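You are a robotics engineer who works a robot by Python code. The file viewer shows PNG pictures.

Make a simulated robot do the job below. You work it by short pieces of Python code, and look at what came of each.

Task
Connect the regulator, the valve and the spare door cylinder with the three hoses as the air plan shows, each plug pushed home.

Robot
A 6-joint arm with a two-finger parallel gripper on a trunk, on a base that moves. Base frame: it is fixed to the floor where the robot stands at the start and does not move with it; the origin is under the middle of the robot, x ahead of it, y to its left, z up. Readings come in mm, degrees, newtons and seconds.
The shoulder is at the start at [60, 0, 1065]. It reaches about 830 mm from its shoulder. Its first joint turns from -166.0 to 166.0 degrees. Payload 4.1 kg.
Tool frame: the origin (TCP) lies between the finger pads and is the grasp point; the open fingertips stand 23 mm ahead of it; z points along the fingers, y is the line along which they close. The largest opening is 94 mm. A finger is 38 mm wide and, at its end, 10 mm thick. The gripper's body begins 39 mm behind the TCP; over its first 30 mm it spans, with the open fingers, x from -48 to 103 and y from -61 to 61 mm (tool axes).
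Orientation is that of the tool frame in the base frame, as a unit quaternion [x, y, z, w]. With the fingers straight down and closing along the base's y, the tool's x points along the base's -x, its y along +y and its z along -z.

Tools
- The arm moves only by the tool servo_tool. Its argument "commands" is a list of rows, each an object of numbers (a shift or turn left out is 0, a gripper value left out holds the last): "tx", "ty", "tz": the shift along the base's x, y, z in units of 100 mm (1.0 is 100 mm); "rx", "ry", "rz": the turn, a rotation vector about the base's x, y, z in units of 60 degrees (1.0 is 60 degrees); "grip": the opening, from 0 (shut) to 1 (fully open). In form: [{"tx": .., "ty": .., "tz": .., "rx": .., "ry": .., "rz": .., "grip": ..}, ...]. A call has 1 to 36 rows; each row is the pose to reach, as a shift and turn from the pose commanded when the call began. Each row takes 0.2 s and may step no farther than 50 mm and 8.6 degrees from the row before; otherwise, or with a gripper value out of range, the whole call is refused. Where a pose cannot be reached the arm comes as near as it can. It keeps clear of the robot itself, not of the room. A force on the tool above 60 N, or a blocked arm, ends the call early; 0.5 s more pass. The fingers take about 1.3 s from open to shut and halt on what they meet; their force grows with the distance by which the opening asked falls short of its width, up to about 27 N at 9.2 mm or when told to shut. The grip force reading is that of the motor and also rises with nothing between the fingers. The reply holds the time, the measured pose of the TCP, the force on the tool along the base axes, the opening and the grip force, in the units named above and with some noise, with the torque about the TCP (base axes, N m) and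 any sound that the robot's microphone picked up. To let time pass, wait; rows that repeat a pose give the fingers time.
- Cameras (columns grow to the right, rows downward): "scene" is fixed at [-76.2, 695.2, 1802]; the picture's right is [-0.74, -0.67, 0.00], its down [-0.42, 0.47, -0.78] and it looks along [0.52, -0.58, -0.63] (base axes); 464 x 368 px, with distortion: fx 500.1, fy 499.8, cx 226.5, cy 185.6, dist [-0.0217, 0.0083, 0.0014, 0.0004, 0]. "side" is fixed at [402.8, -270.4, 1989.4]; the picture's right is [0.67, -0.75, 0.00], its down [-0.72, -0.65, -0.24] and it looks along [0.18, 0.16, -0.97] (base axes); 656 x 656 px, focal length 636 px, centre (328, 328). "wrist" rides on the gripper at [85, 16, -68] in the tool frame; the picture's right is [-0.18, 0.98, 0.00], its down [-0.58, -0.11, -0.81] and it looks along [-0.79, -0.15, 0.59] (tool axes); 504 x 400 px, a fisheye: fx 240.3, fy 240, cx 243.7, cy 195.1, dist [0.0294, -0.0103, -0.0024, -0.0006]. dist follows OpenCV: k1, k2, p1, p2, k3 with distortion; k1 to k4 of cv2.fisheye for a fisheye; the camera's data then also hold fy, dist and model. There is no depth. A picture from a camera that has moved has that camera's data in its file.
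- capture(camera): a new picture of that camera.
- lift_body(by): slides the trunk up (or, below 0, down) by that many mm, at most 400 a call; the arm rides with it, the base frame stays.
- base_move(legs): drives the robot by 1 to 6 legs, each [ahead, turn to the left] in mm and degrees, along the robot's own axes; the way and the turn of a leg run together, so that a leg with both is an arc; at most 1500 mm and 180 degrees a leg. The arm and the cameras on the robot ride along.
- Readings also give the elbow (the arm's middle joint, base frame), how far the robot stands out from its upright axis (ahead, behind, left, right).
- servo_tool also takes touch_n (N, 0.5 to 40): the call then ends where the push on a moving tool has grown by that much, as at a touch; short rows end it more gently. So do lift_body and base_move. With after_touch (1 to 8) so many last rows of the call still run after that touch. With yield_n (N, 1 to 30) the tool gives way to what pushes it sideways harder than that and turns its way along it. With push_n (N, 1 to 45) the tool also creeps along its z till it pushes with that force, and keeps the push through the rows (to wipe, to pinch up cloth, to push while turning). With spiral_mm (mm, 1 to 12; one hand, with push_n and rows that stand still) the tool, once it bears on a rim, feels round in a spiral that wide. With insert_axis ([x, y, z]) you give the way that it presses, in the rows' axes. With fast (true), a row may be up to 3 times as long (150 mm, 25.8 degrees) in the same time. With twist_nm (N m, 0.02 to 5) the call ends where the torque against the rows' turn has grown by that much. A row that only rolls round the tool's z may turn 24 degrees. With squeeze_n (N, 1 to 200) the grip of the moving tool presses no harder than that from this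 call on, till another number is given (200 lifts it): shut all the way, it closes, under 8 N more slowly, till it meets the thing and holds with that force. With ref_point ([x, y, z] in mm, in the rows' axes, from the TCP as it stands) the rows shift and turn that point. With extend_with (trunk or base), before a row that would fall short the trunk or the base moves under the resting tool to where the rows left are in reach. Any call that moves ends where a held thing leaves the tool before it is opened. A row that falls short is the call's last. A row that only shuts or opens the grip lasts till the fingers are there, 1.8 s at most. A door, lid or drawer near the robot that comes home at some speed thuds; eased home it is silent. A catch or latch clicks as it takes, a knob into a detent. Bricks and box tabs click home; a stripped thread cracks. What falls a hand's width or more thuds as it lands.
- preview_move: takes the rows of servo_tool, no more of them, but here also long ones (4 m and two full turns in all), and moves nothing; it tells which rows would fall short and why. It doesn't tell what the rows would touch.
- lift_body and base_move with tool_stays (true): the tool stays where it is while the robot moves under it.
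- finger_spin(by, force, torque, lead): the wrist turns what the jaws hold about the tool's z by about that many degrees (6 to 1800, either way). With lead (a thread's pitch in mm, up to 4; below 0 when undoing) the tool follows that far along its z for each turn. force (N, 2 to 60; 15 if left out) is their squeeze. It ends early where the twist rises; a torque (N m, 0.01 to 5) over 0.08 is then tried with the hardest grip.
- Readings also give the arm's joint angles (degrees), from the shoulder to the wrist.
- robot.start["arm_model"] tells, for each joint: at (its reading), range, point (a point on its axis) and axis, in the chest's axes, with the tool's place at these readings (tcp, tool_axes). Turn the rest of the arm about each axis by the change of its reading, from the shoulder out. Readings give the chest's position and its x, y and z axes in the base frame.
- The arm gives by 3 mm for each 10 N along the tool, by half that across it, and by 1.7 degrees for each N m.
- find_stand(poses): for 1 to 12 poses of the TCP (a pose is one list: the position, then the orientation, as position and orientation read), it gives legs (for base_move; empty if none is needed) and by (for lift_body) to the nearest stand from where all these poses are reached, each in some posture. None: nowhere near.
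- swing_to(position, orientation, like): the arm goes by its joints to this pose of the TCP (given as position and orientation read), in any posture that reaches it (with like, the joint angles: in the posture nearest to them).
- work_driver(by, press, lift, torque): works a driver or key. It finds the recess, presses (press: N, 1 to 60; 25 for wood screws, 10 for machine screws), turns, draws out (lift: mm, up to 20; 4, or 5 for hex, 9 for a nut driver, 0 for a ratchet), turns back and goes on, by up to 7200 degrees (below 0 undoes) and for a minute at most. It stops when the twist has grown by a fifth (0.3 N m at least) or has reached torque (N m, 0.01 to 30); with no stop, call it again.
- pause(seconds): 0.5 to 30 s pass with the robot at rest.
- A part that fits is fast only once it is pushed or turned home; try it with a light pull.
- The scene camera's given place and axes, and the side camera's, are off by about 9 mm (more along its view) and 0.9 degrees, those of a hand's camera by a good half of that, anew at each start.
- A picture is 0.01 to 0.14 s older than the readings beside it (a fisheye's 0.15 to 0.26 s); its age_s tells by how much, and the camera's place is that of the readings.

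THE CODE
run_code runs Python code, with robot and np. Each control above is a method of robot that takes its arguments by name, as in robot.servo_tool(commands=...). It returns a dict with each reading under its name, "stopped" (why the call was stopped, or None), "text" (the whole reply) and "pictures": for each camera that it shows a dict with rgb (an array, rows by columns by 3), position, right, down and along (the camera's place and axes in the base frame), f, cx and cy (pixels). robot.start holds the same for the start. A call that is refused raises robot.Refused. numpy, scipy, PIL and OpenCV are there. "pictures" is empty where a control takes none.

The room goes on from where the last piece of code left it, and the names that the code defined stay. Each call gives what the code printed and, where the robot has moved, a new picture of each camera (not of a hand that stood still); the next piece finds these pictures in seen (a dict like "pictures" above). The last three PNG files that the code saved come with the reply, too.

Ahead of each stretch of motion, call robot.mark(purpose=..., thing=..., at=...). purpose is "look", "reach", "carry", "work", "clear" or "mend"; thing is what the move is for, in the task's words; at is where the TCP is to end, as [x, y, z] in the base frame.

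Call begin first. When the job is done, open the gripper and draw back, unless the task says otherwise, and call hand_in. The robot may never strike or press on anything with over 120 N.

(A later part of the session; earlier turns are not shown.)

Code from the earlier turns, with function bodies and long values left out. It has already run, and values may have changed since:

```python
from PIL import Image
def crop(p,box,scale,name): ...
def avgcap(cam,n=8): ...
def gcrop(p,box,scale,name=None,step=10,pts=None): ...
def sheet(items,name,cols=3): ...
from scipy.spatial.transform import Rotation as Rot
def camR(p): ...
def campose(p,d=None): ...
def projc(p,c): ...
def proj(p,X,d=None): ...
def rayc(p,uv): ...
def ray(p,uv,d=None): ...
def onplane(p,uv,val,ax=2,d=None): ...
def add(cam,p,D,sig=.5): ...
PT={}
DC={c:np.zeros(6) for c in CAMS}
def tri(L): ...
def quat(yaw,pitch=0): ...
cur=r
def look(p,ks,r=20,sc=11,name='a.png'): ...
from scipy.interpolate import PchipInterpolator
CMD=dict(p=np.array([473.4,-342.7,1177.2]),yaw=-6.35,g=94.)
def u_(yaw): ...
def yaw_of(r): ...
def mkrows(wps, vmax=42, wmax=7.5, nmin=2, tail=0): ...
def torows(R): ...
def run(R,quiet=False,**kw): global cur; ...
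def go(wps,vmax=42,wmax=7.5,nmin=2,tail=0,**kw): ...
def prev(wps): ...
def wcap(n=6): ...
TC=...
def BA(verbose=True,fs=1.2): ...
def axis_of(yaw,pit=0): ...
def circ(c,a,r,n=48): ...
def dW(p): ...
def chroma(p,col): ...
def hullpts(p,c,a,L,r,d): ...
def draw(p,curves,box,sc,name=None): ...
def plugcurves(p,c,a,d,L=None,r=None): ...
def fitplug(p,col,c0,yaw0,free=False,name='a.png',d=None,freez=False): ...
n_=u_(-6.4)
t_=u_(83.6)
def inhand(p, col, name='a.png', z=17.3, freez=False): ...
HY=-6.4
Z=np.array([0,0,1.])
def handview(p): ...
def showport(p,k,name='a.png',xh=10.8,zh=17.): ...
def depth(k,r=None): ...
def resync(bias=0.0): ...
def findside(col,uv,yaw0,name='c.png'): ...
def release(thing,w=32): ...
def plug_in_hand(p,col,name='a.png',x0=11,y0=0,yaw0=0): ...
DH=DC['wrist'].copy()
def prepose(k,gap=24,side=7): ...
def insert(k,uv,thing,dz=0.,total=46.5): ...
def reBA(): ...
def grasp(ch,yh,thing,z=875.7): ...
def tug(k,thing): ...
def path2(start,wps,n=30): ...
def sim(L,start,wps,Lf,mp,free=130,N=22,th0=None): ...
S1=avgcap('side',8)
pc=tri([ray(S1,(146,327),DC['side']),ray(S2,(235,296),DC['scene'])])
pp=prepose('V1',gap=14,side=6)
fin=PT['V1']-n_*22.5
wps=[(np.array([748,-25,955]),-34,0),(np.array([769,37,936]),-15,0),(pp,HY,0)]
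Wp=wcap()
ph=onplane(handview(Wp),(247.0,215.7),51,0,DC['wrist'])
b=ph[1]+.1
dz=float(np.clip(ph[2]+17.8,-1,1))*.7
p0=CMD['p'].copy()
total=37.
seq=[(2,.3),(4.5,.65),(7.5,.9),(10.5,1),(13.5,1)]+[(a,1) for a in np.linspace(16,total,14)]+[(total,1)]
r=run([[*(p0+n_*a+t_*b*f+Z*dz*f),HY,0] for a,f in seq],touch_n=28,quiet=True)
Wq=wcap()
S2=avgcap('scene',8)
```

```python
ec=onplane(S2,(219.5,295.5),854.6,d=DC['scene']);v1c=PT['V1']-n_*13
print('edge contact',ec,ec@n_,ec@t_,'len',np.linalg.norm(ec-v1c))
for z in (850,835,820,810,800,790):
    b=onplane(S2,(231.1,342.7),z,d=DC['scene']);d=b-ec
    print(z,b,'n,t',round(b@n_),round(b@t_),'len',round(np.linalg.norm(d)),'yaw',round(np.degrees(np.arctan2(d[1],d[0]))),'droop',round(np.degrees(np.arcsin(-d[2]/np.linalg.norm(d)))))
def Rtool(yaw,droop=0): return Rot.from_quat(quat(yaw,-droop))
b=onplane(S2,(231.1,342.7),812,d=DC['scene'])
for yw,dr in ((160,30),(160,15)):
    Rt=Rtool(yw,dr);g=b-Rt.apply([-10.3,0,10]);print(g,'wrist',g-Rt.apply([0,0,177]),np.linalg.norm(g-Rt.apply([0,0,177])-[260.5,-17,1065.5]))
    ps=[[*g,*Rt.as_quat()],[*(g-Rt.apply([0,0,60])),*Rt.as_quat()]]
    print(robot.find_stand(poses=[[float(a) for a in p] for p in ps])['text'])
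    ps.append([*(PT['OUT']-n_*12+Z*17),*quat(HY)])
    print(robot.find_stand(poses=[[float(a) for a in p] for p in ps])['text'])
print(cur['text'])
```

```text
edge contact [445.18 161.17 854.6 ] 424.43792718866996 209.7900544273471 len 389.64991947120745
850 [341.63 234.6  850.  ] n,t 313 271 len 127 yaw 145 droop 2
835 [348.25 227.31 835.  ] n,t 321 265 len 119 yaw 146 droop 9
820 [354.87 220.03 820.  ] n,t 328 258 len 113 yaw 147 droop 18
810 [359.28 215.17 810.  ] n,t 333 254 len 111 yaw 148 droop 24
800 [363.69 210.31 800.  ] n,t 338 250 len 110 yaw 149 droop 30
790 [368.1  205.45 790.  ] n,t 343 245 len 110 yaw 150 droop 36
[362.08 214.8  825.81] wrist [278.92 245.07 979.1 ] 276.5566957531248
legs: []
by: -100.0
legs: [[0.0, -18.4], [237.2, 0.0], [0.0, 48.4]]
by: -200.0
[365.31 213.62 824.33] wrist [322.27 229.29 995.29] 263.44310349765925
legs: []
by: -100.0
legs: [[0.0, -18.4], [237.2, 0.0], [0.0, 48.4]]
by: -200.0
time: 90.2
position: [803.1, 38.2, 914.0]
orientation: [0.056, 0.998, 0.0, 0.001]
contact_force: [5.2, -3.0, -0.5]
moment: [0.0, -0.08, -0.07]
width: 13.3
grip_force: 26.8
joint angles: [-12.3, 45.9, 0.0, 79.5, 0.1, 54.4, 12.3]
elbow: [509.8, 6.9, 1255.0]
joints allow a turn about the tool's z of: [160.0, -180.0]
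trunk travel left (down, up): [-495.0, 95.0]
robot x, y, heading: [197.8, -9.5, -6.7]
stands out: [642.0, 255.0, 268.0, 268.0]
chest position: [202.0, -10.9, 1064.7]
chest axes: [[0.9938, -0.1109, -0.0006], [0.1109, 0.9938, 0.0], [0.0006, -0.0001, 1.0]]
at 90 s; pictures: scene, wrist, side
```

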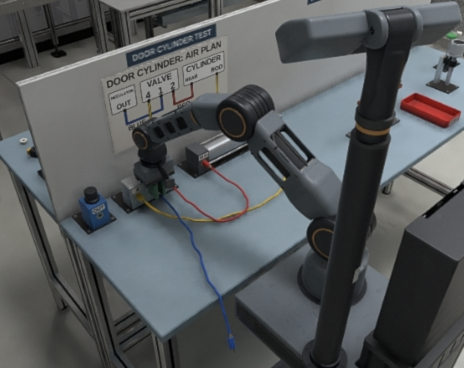

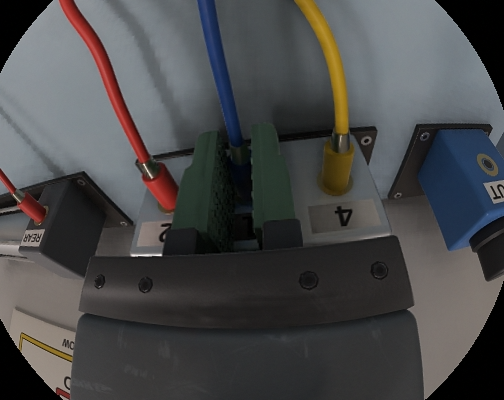

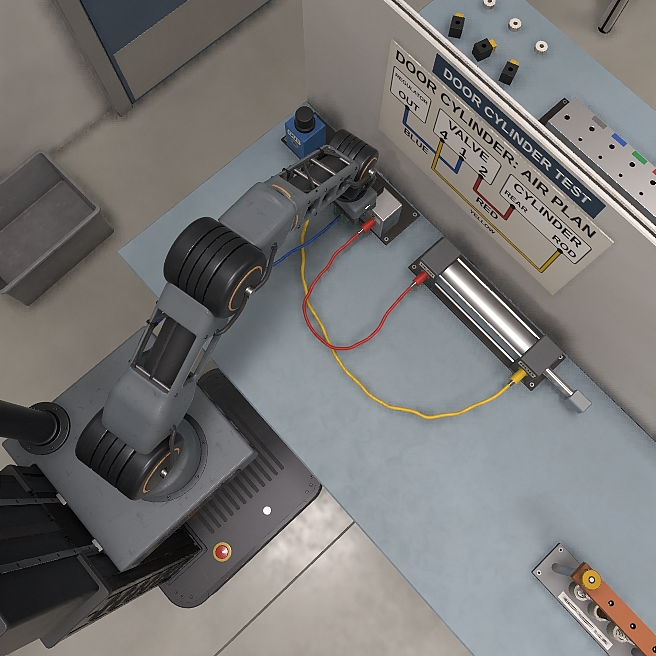

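```python
mid=[(np.array([640,130,1035]),68,50),(np.array([470,190,1050]),140,60)]
tx=robot.preview_move(commands=torows(mkrows(mid)))['text'];print(tx)
assert tx=='every row is in reach'
out=release('blue hose plug in valve port 1',w=28)
Wr=wcap();gcrop(Wr,(130,110,370,260),5,'b.png')
robot.mark(purpose='reach',thing='blue hose second plug',at=[362,213,822])
go(out+mid,quiet=True)
r=robot.lift_body(by=-100);cur=r;print(r['text'])
CMD['p']=CMD['p']-Z*100
WB1=wcap();S1=avgcap('side',8);S2=avgcap('scene',8)
uv=proj(WB1,np.array([360,214,808.]),DH);print(uv)
gcrop(WB1,(int(uv[0])-40,int(uv[1])-45,int(uv[0])+40,int(uv[1])+35),11,'a.png',step=5)
```

```text
every row is in reach
rows 1 cmd [801.93  38.87 912.6 ] err [ 1.17  0.83 -0.3 ] yawerr -0.14 F [0.9, 0.8, 0.5] w 27.5 stopped None
cam in tool (read) [ 85.61  15.75 -70.07] (cmd) [ 84.64  16.9  -69.6 ]
rows 23 cmd [ 470.  190. 1050.] err [-1.1 -0.9 -1.3] yawerr 0.23 F [-0.3, 0.1, 1.3] w 58.6 stopped None
time: 98.2
position: [467.5, 188.3, 949.1]
orientation: [0.94, -0.341, 0.001, 0.0]
contact_force: [0.7, -1.1, 0.8]
moment: [-0.02, 0.01, 0.02]
width: 58.6
grip_force: 0.1
joint angles: [-51.1, -8.3, 0.0, 131.1, -0.1, 57.1, -95.3]
elbow: [256.5, -24.9, 1280.1]
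trunk travel left (down, up): [-395.0, 195.0]
robot x, y, heading: [197.6, -9.5, -6.6]
stands out: [335.0, 255.0, 284.0, 268.0]
chest position: [200.4, -11.5, 965.1]
chest axes: [[0.9939, -0.1103, 0.0], [0.1103, 0.9939, -0.0001], [0.0, 0.0001, 1.0]]
cam in tool (read) [ 85.36  15.4  -68.05] (cmd) [ 84.44  18.18 -67.3 ]
[303.13 138.51]
at 98 s; pictures: scene, wrist, side, b.png, a.png
```

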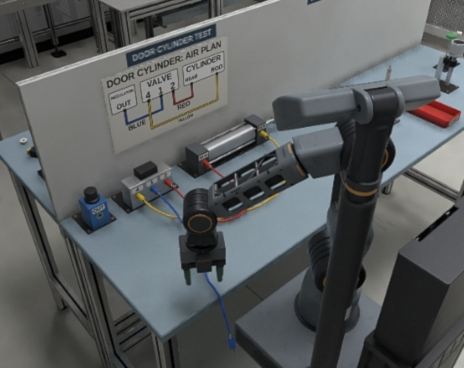

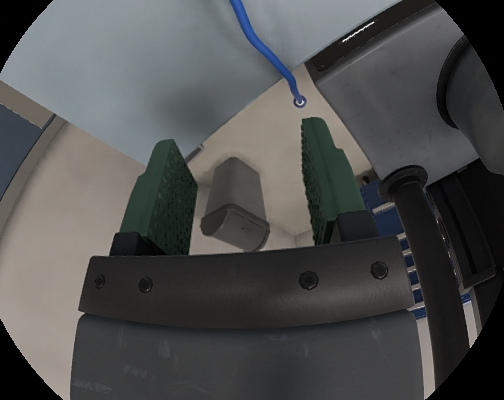

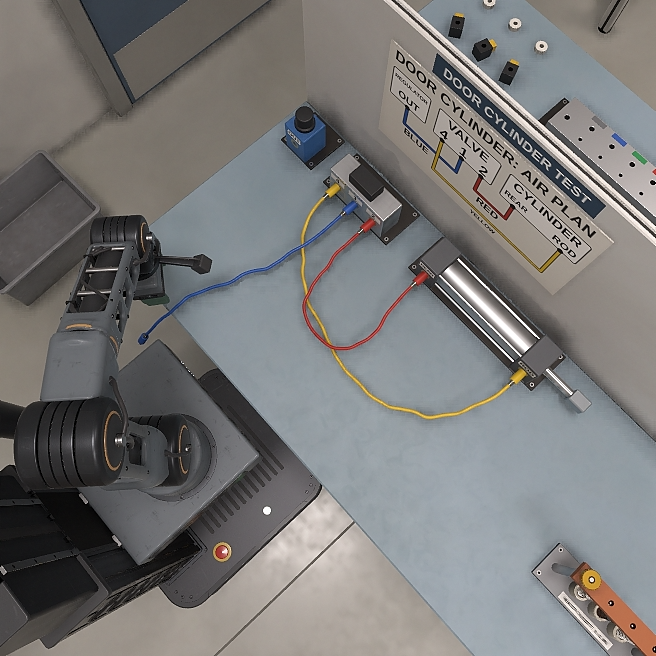

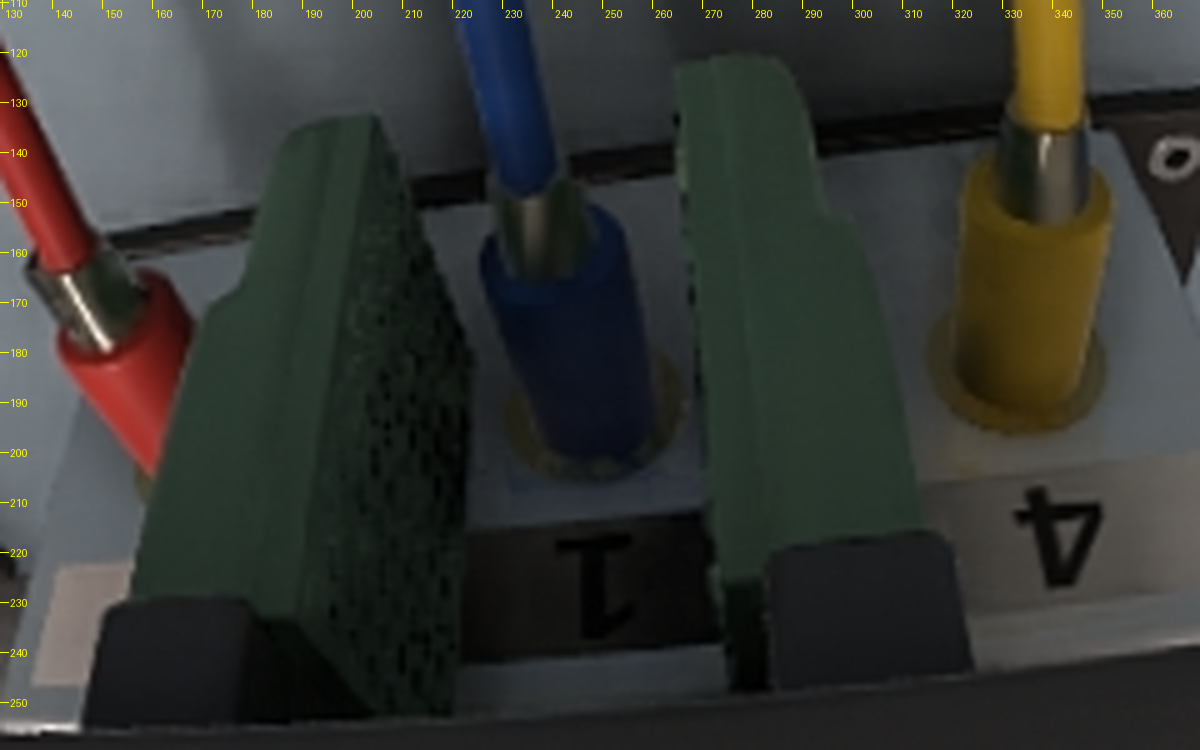

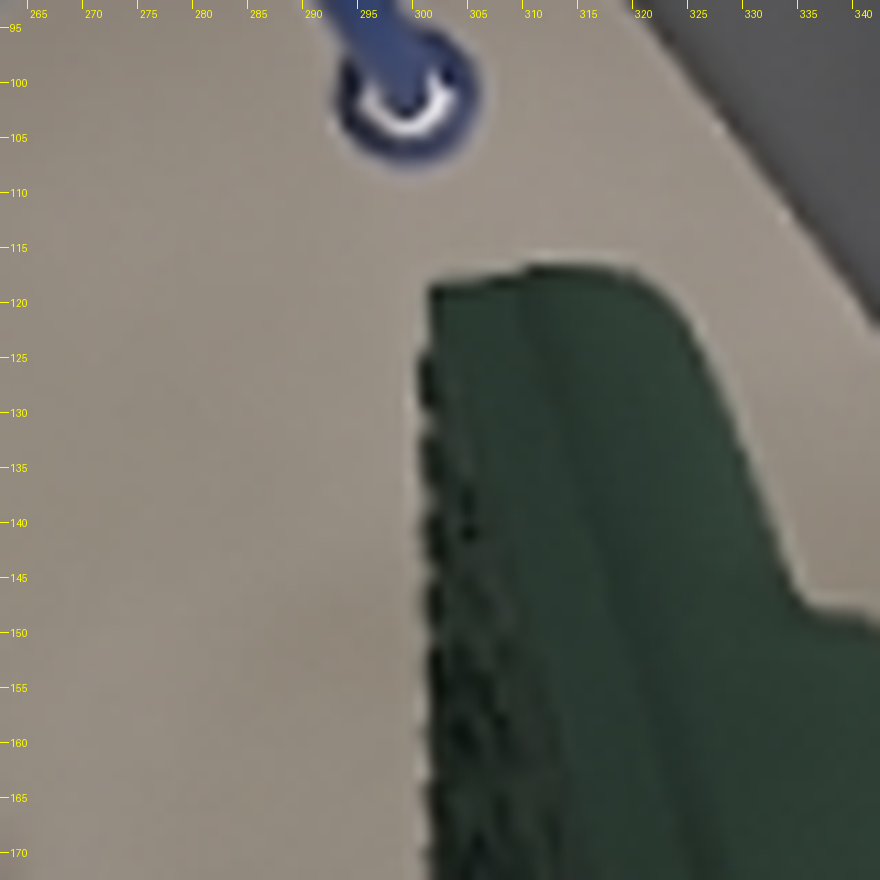

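```python
b=tri([ray(S1,(143,338.5),DC['side']),ray(S2,(231.1,342.7),DC['scene']),ray(WB1,(299.6,101.1),DH)]);print(b,b@n_,b@t_)
t0,a=ray(WB1,(299.6,101.1),DH);print(a,'yaw',np.degrees(np.arctan2(a[1],a[0])),'droop',np.degrees(np.arcsin(-a[2])))
ims=[]
for p,d in ((S1,DC['side']),(S2,DC['scene']),(WB1,DH)):
    u,v=proj(p,b,d).astype(int);ims.append(draw(p,plugcurves(p,b,a,d),(u-18,v-22,u+18,v+18),13));ims.append(draw(p,[],(u-18,v-22,u+18,v+18),13))
S=Image.new('RGB',(ims[0].width*3,ims[0].height*2))
for i,im in enumerate(ims): S.paste(im,((i//2)*im.width,(i%2)*im.height))
S.save('a.png')
print('pole',onplane(WB1,(404,181),792,d=DH),'corner',onplane(WB1,(318,73),792,d=DH))
gcrop(WB1,(200,0,504,400),3,'b.png',step=20)
```

```text
[376.96 195.41 769.28] 352.8324493981347 236.21511833374885
[-0.49  0.25 -0.84] yaw 153.24416543408148 droop 56.63218289996031
pole [150.26 157.19 792.  ] corner [401.87 153.17 792.  ]
at 98 s; pictures: a.png, b.png
```

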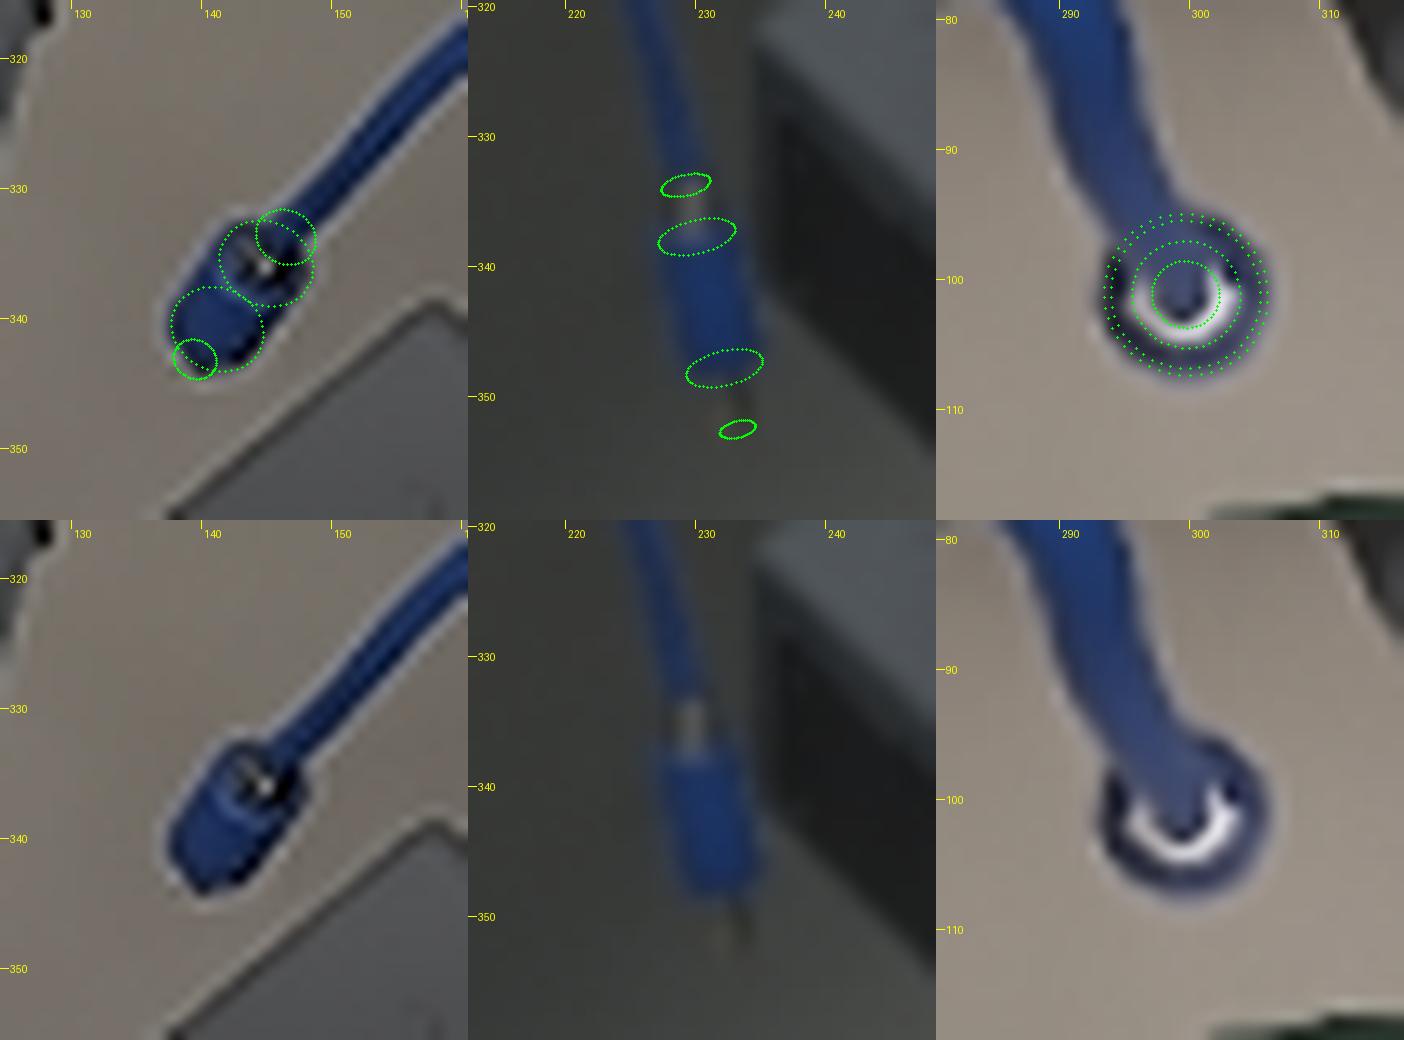

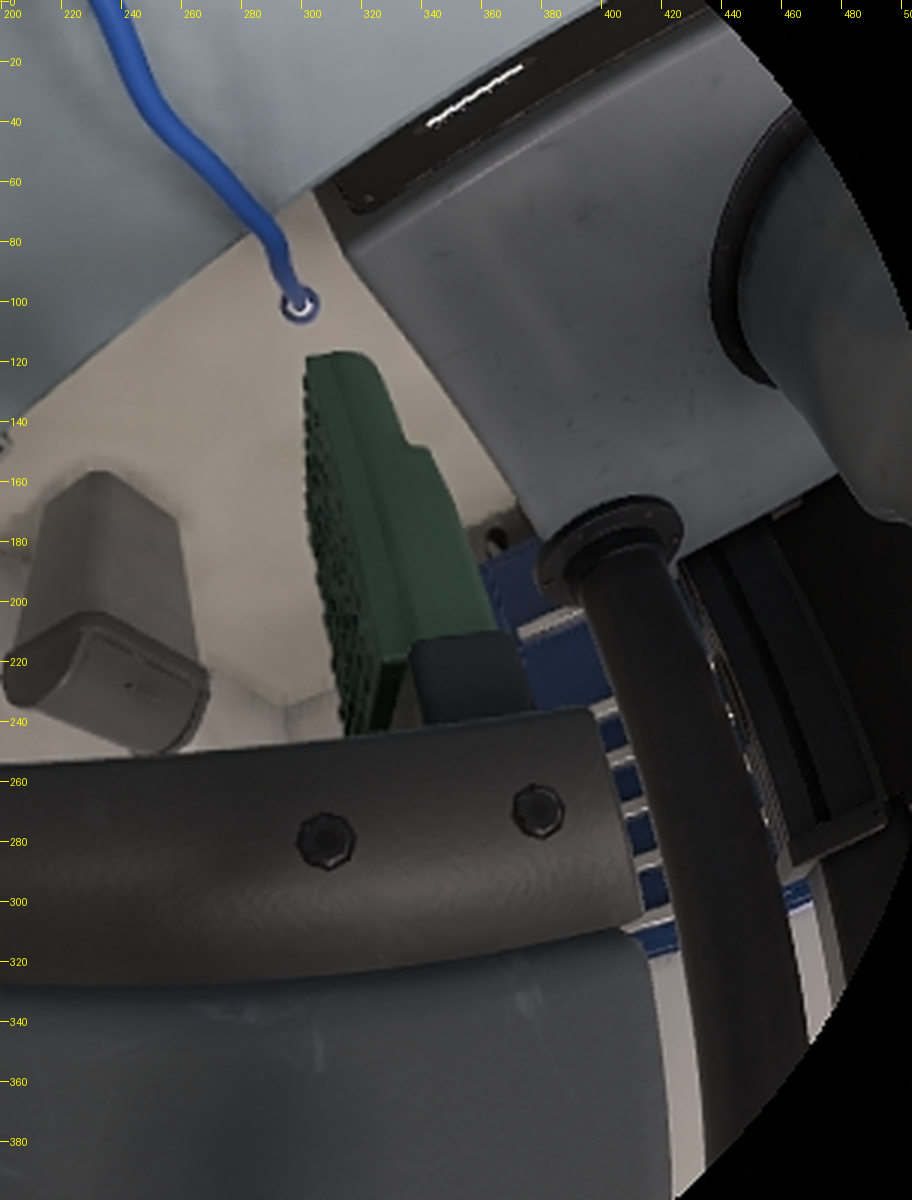

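```python
from scipy.spatial.transform import Slerp,RotationSpline
BP=b.copy();BAx=a.copy()
CMD['R']=Rtool(CMD['yaw'])
def Rgrasp(ax,roll):
    yw=np.degrees(np.arctan2(ax[1],ax[0]));dr=np.degrees(np.arcsin(-ax[2]))
    return Rot.from_rotvec(ax*np.radians(roll))*Rtool(yw,dr)
def rows6(wps,vmax=35,wmax=6.5):
    P=np.array([[*CMD['p'],CMD['g']]]+[[*w[0],w[2]] for w in wps],float);Rs=Rot.concatenate([CMD['R']]+[w[1] for w in wps])
    def cost(P,Rs): return np.maximum(np.linalg.norm(np.diff(P[:,:3],axis=0),axis=1)/vmax,np.degrees((Rs[1:]*Rs[:-1].inv()).magnitude())/wmax)+1e-9
    t=np.r_[0,np.cumsum(cost(P,Rs))];f=PchipInterpolator(t,P);g=Slerp(t,Rs)
    tt=np.linspace(0,t[-1],500);S=np.r_[0,np.cumsum(cost(f(tt),g(tt)))];n=max(2,int(np.ceil(S[-1]+1.5)))
    w=np.minimum(1,np.minimum(np.arange(1,n+1),np.arange(n,0,-1))/2.5);ts=np.clip(np.interp(np.cumsum(w)/w.sum()*S[-1],S,tt),0,t[-1])
    return [(f(x)[:3],g(x),float(f(x)[3])) for x in ts]
def cmds6(L):
    o=[]
    for p,R,g in L:
        d=(p-CMD['p'])/100;v=(R*CMD['R'].inv()).as_rotvec(degrees=True)/60
        o.append(dict(tx=float(d[0]),ty=float(d[1]),tz=float(d[2]),rx=float(v[0]),ry=float(v[1]),rz=float(v[2]),grip=float(np.clip(g/94,0,1))))
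    return o
def run6(L,**kw):
    global cur
    cur=r=robot.servo_tool(commands=cmds6(L),**kw);CMD.update(p=np.array(L[-1][0]),R=L[-1][1],g=L[-1][2]);print(r['text'])
    print('err',np.array(r['position'])-CMD['p'],(Rot.from_quat(r['orientation'])*CMD['R'].inv()).as_rotvec(degrees=True));return r
for roll in (-15,0,15,30):
    Rg=Rgrasp(BAx,roll);g=BP-Rg.apply([-10.3,0,14]);zt_=Rg.apply([0,0,1])
    print('roll',roll,'z',zt_,'tcp',g,'wrist',g-177*zt_,'cam',g+Rg.apply([103,16,-45]))
    for up in (0,70,100):
        L=rows6([(g-45*zt_+Z*up,Rg,36),(g+Z*up,Rg,32)])
        print('  ',up,len(L),robot.preview_move(commands=cmds6(L))['text'][:330].replace('\n',' | '))
```

```text
roll -15 z [ 0.84 -0.13 -0.53] tcp [370.31 194.71 785.32] wrist [222.19 218.09 879.35] cam [379.37 159.79 892.97]
   0 13 would fall short: row 6, 7, 8, 9, 10, 11, 12, 13 (row 6: joint 3 at its end (1 is at the shoulder); short by 19.0 mm and 6.0 degrees; the last pose is in reach with the trunk moved by -200.0 mm; with extend_with the robot looks for a place from which the rows are in reach)
   70 13 would fall short: row 9, 10, 11, 12, 13 (row 9: the arm would meet the robot's body; short by 7.0 mm and 4.0 degrees; the last pose is in reach with the trunk moved by -150.0 mm; with extend_with the robot looks for a place from which the rows are in reach)
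   100 13 would fall short: row 9, 10, 11, 12, 13 (row 9: the arm would meet the robot's body; short by 5.0 mm and 4.0 degrees; the last pose is in reach with the trunk moved by -100.0 mm; with extend_with the robot looks for a place from which the rows are in reach)
roll 0 z [ 0.75 -0.38 -0.55] tcp [371.58 198.13 785.58] wrist [239.59 264.67 882.93] cam [381.41 175.25 896.35]
   0 12 would fall short: row 9, 10, 11, 12 (row 9: the arm would meet the robot's body; short by 5.0 mm and 2.0 degrees; the last pose is in reach with the trunk moved by -50.0 mm; with extend_with the robot looks for a place from which the rows are in reach)
   70 12 would fall short: row 10 (row 10: the arm would meet the robot's body; short by 8.0 mm and 3.0 degrees; another posture of the arm reaches the last pose; with extend_with the robot looks for a place from which the rows are in reach)
   100 12 every row is in reach
roll 15 z [ 0.6  -0.59 -0.53] tcp [373.57 201.18 785.32] wrist [266.69 306.37 879.35] cam [386.94 190.18 897.53]
   0 12 would fall short: row 11, 12 (row 11: the arm would meet the robot's body; short by 20.0 mm and 0.0 degrees; the last pose is in reach with the trunk moved by -50.0 mm; with extend_with the robot looks for a place from which the rows are in reach)
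   70 12 every row is in reach
   100 12 every row is in reach
roll 30 z [ 0.42 -0.77 -0.48] tcp [376.13 203.67 784.55] wrist [301.66 340.33 868.86] cam [395.58 203.55 896.41]
   0 13 would fall short: row 12, 13 (row 12: the arm would meet the robot's body; short by 6.0 mm and 0.0 degrees; the last pose is in reach with the trunk moved by -50.0 mm; with extend_with the robot looks for a place from which the rows are in reach)
   70 13 every row is in reach
   100 13 every row is in reach
at 98 s; pictures: scene, wrist, side
```

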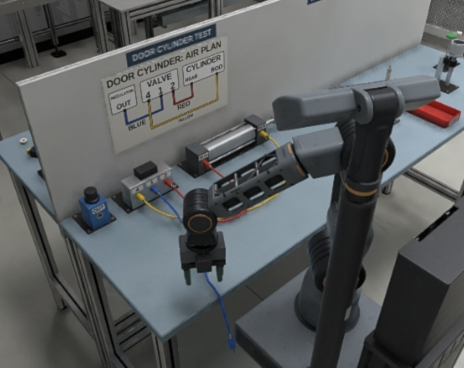

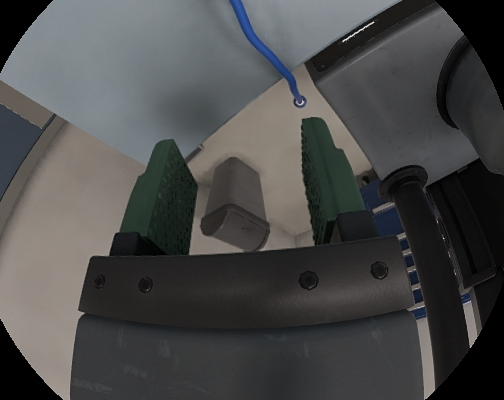

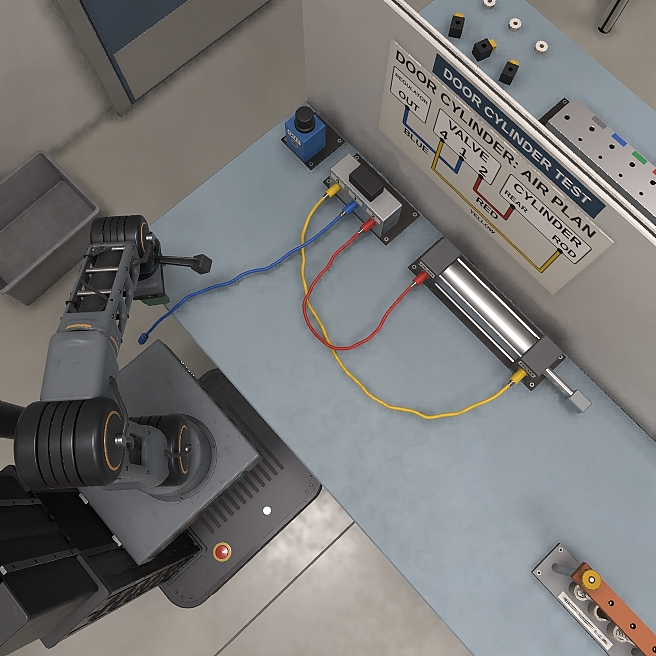

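```python
Rg=Rgrasp(BAx,20);g=BP-Rg.apply([-10.3,0,14])+[1.5,1,0.7];zt_=Rg.apply([0,0,1])
tx=robot.preview_move(commands=cmds6(rows6([(g-45*zt_+Z*70,Rg,38),(g+Z*70,Rg,32)])))['text'];print(tx)
assert tx=='every row is in reach'
robot.mark(purpose='reach',thing='blue hose second plug',at=g.tolist())
run6(rows6([(g-45*zt_+Z*70,Rg,38)]))
assert not cur['stopped']
r=robot.lift_body(by=-70);cur=r;print(r['text']);CMD['p']=CMD['p']-Z*70
def wcap6(n=6):
    p=avgcap('wrist',n);p['T']=np.array(cur['position']);p['Rt']=Rot.from_quat(cur['orientation']).as_matrix();p['cmd']=(CMD['p'].copy(),CMD['R'])
    print('cam in tool (read)',p['Rt'].T@(p['position']-p['T']),'(cmd)',CMD['R'].inv().apply(p['position']-CMD['p']));return p
WB2=wcap6()
def two(p,cs,box,sc,name):
    q=dict(p,rgb=(255*(p['rgb']/255.)**.65).astype(np.uint8))
    a=draw(q,cs,box,sc);b=draw(q,[],box,sc);S=Image.new('RGB',(a.width*2,a.height));S.paste(a,(0,0));S.paste(b,(a.width,0));S.save(name)
two(WB2,plugcurves(WB2,BP,BAx,DH),(215,80,280,175),11,'a.png')
```

```text
every row is in reach
time: 100.9
position: [349.5, 232.2, 878.6]
orientation: [0.824, -0.279, 0.421, 0.257]
contact_force: [-0.2, 0.1, 0.6]
moment: [0.01, 0.0, -0.04]
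width: 37.6
grip_force: 0.0
joint angles: [-97.6, 23.4, 0.0, 124.9, -32.6, 85.2, -31.9]
elbow: [258.5, 137.1, 1235.3]
joints allow a turn about the tool's z of: [200.0, -140.0]
trunk travel left (down, up): [-395.0, 195.0]
robot x, y, heading: [197.6, -9.5, -6.6]
stands out: [255.0, 255.0, 427.0, 268.0]
chest position: [200.4, -11.5, 965.1]
chest axes: [[0.9939, -0.1103, 0.0], [0.1103, 0.9939, -0.0001], [0.0, 0.0001, 1.0]]
err [-1.76 -0.53 -0.48] [-0.17 -0.14  0.2 ]
time: 102.3
position: [349.4, 231.1, 808.9]
orientation: [0.824, -0.279, 0.421, 0.256]
contact_force: [-0.1, -1.0, 0.7]
moment: [0.01, 0.0, -0.02]
width: 37.6
grip_force: 0.1
joint angles: [-97.6, 23.3, 0.0, 125.0, -32.6, 85.0, -31.9]
elbow: [256.8, 138.3, 1172.4]
trunk travel left (down, up): [-325.0, 265.0]
robot x, y, heading: [197.6, -9.5, -6.6]
stands out: [255.0, 255.0, 426.0, 268.0]
chest position: [199.9, -10.7, 896.3]
chest axes: [[0.9939, -0.1103, 0.0], [0.1103, 0.9939, -0.0002], [0.0, 0.0002, 1.0]]
cam in tool (read) [ 84.48  17.27 -68.57] (cmd) [ 83.57  19.82 -68.69]
at 102 s; pictures: scene, wrist, side, a.png
```

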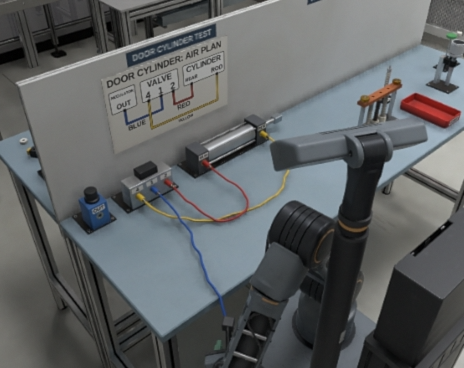

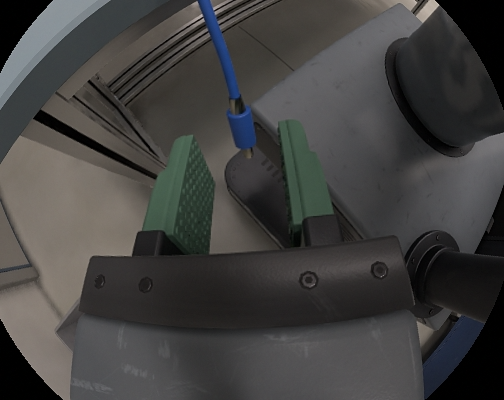

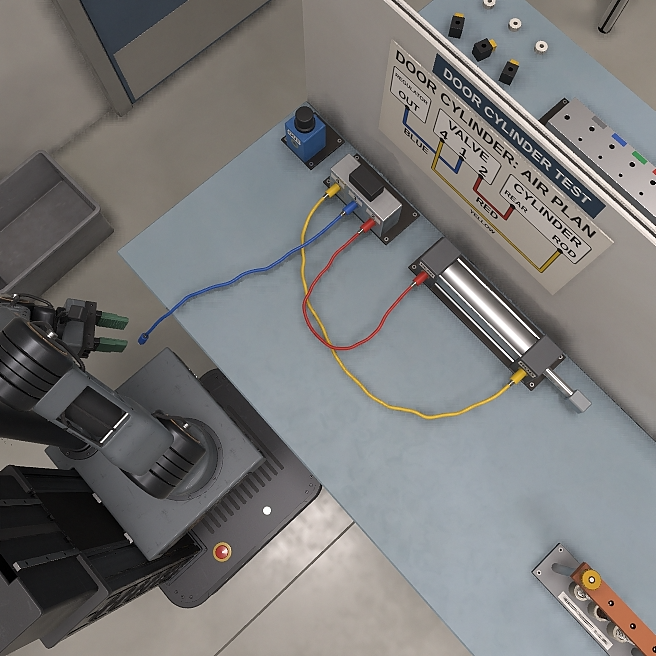

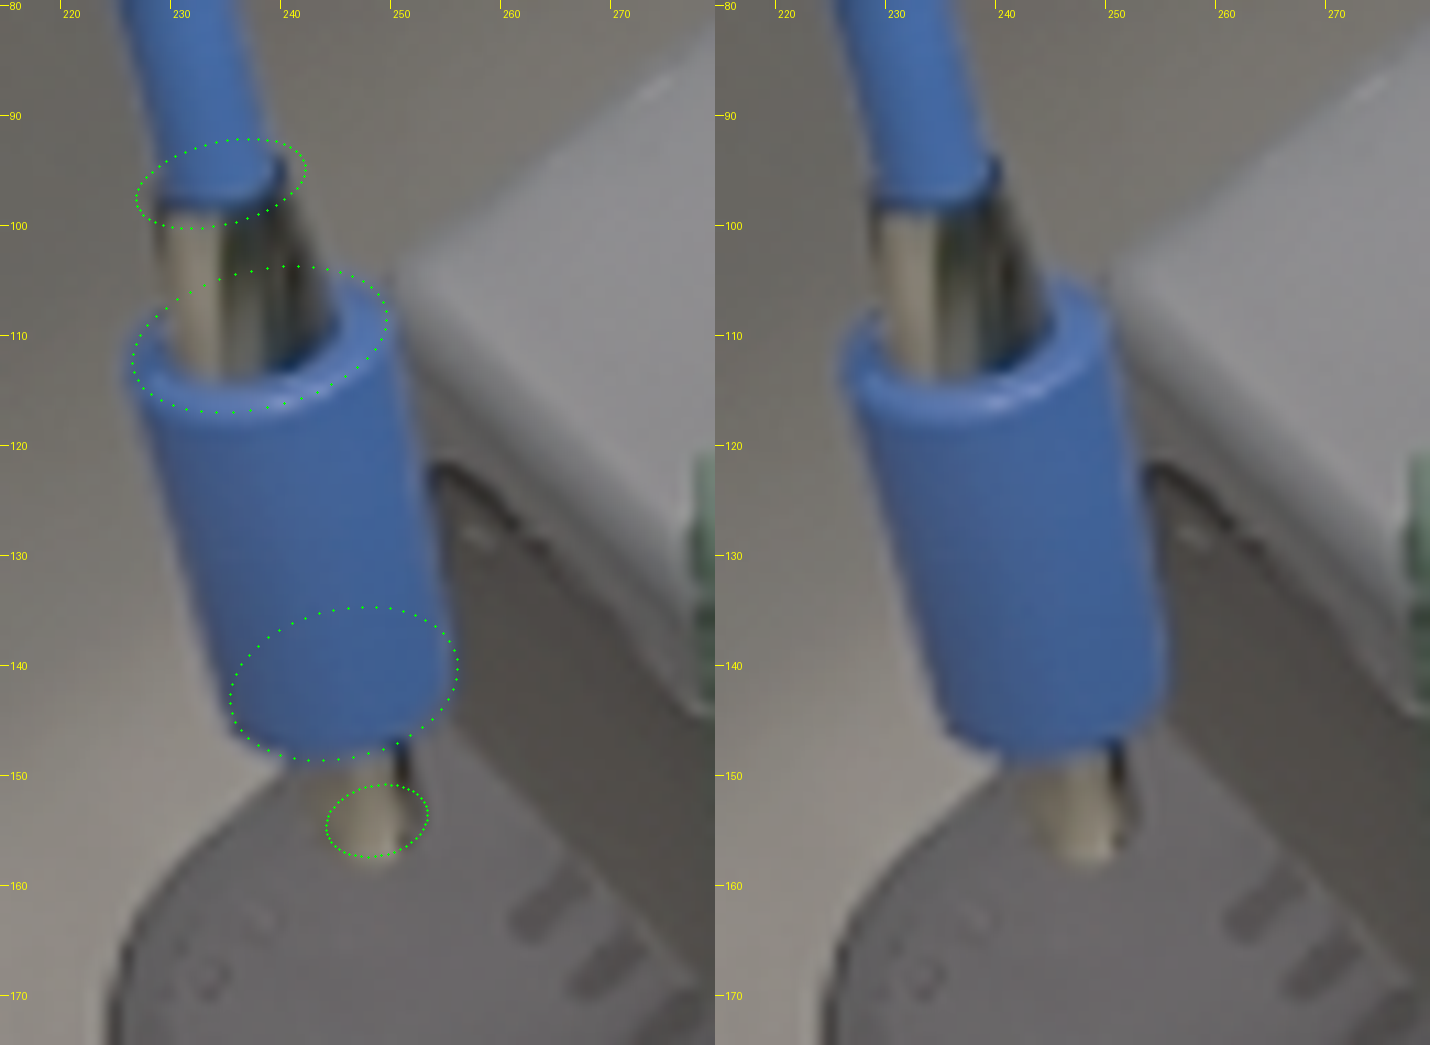

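```python
Mh=np.diag([-1.,1,-1])
q=Mh@(WB2['Rt'].T@(BP-WB2['position'])+TC['position']);print('expected in hand',q)
ch,yh,_,_=fitplug(handview(WB2),'B',q,0,name='b.png',d=DH)
fitplug(handview(WB2),'B',q,0,name='b.png',d=DH,freez=True)
dh=ch-np.array([10.6,-.2,-14.5]);g=CMD['p']+CMD['R'].apply(Mh@dh);print(dh,g)
L=rows6([(g-16*zt_,Rg,32),(g,Rg,28)],vmax=14)
tx=robot.preview_move(commands=cmds6(L))['text'];print(tx);assert tx=='every row is in reach'
robot.mark(purpose='reach',thing='blue hose second plug',at=g.tolist())
run6(L)
WB3=wcap6()
two(WB3,plugcurves(handview(WB3),np.array([10.6,0,-14.5]),np.array([1.,0,0]),DH),(215,130,280,225),11,'a.png')
```

```text
expected in hand [ 10.02  -1.85 -59.59]
plug [ 10.19  -2.05 -59.59] yaw -0.2 L 25.6 r 7.05 medres 0.22
plug [ 10.59  -2.12 -60.05] yaw -0.3 L 25.6 r 7.05 medres 0.23
[ -0.41  -1.85 -45.09] [377.37 204.24 785.77]
every row is in reach
time: 103.6
position: [375.9, 201.4, 786.6]
orientation: [0.824, -0.279, 0.42, 0.257]
contact_force: [-0.4, 0.5, -0.5]
moment: [-0.03, -0.01, -0.01]
width: 29.7
grip_force: 0.1
joint angles: [-93.1, 23.9, 0.0, 130.8, -36.7, 78.6, -30.0]
elbow: [267.8, 143.0, 1165.5]
joints allow a turn about the tool's z of: [200.0, -140.0]
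trunk travel left (down, up): [-325.0, 265.0]
robot x, y, heading: [197.6, -9.5, -6.6]
stands out: [255.0, 255.0, 400.0, 268.0]
chest position: [199.9, -10.8, 896.3]
chest axes: [[0.9939, -0.1103, 0.0001], [0.1103, 0.9939, -0.0001], [0.0, 0.0001, 1.0]]
err [-1.47 -2.84  0.83] [-0.14 -0.05  0.17]
cam in tool (read) [ 84.27  17.02 -68.79] (cmd) [ 84.79  20.1  -68.37]
at 104 s; pictures: scene, wrist, side, b.png, a.png
```

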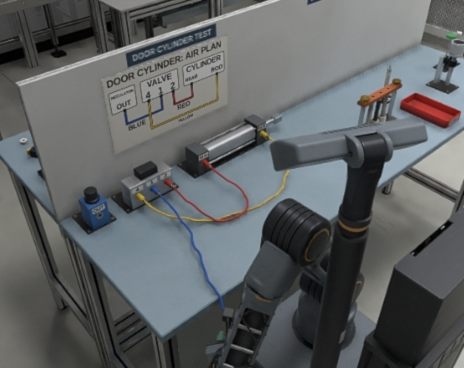

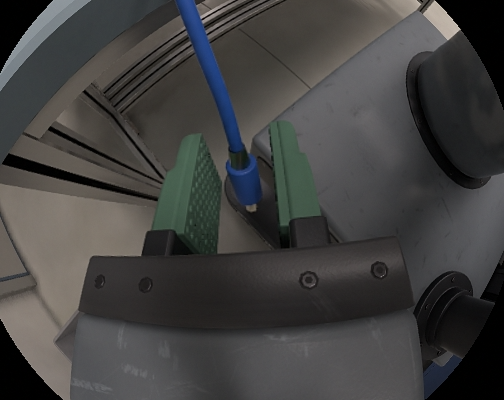

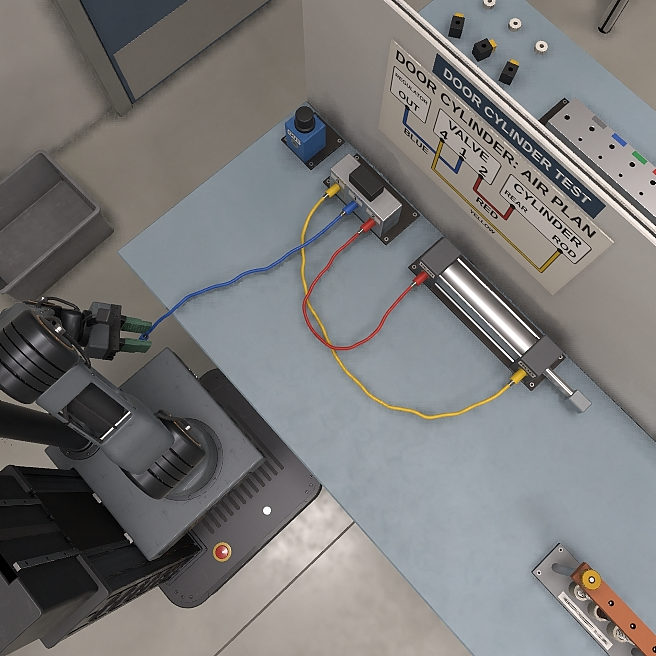

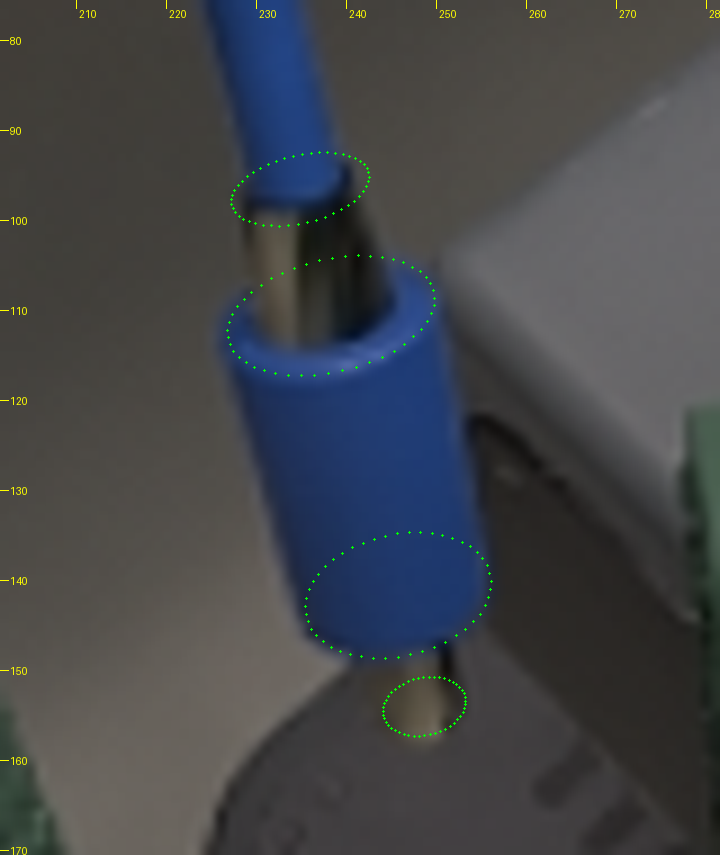

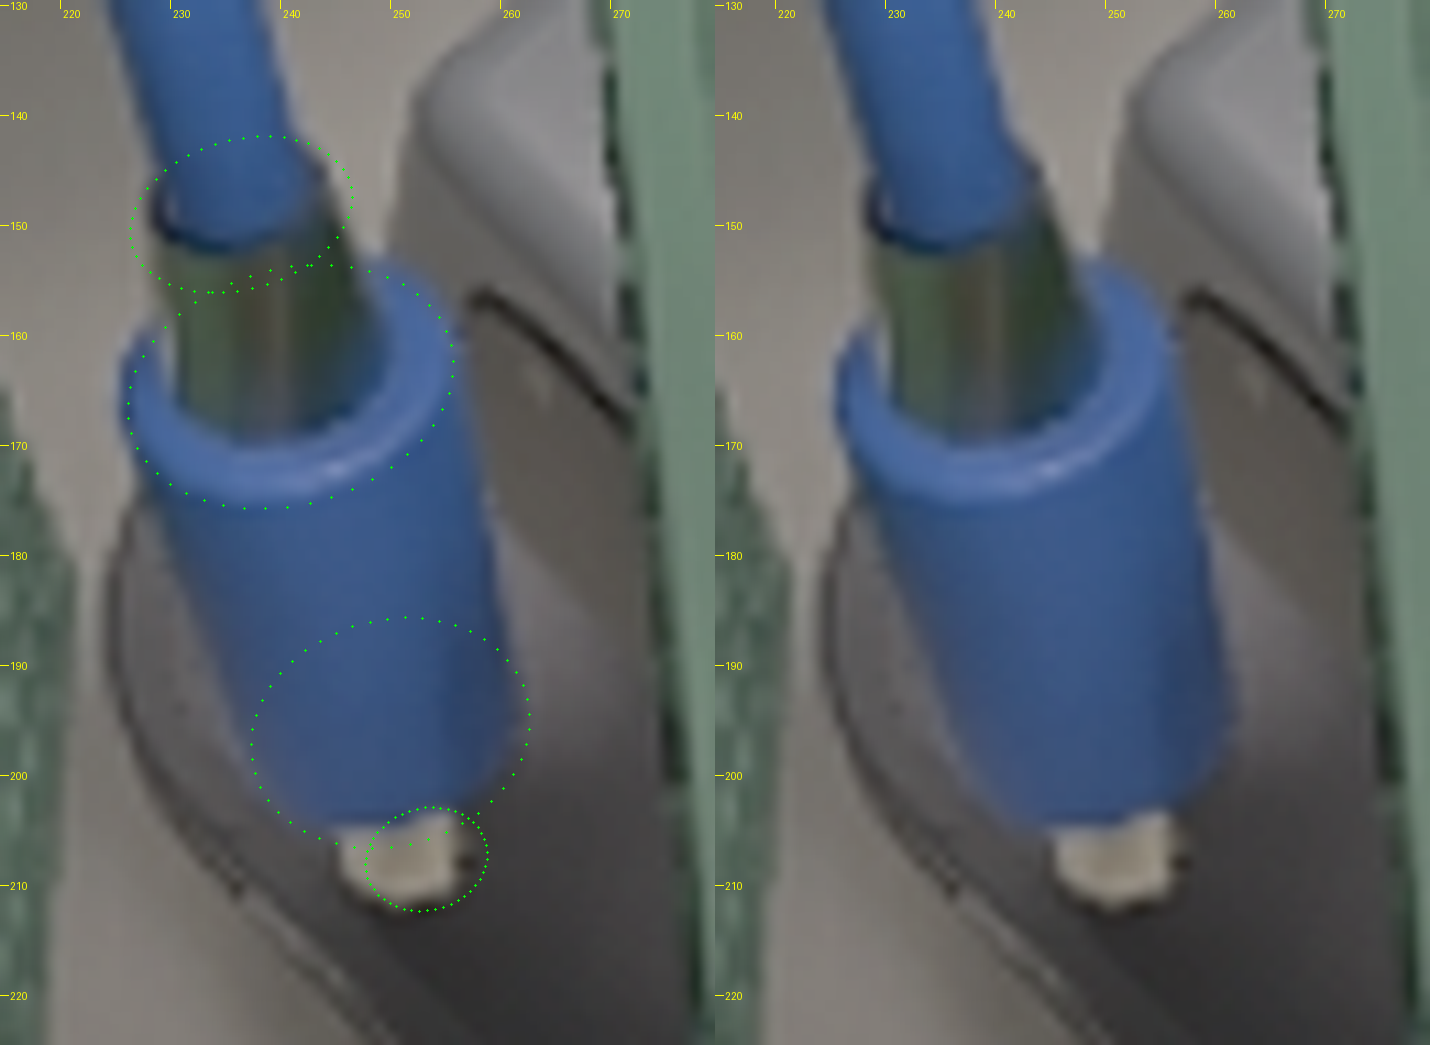

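```python
run6([(CMD['p'].copy(),CMD['R'],0)])
WB4=wcap6()
two(WB4,plugcurves(handview(WB4),np.array([10.3,0,-15.1]),np.array([1.,0,0]),DH),(215,130,280,225),11,'a.png')
print(robot.preview_move(commands=[dict(tz=0.0)])['text'])
```

```text
time: 104.6
position: [375.9, 201.5, 786.6]
orientation: [0.824, -0.279, 0.42, 0.257]
contact_force: [-1.0, 0.5, -0.4]
mean force: [0.17, -0.32, -0.07]
moment: [-0.03, 0.02, 0.02]
width: 13.7
grip_force: 26.9
joint angles: [-93.2, 23.9, 0.0, 130.8, -36.7, 78.6, -30.0]
elbow: [267.8, 143.0, 1165.5]
joints allow a turn about the tool's z of: [200.0, -140.0]
trunk travel left (down, up): [-325.0, 265.0]
robot x, y, heading: [197.6, -9.5, -6.6]
stands out: [255.0, 255.0, 400.0, 268.0]
chest position: [199.9, -10.8, 896.3]
chest axes: [[0.9939, -0.1103, 0.0], [0.1103, 0.9939, -0.0001], [0.0, 0.0001, 1.0]]
err [-1.47 -2.74  0.83] [-0.14 -0.05  0.17]
cam in tool (read) [ 84.22  17.09 -68.85] (cmd) [ 84.72  20.1  -68.49]
every row is in reach
at 105 s; pictures: scene, wrist, side, a.png
```

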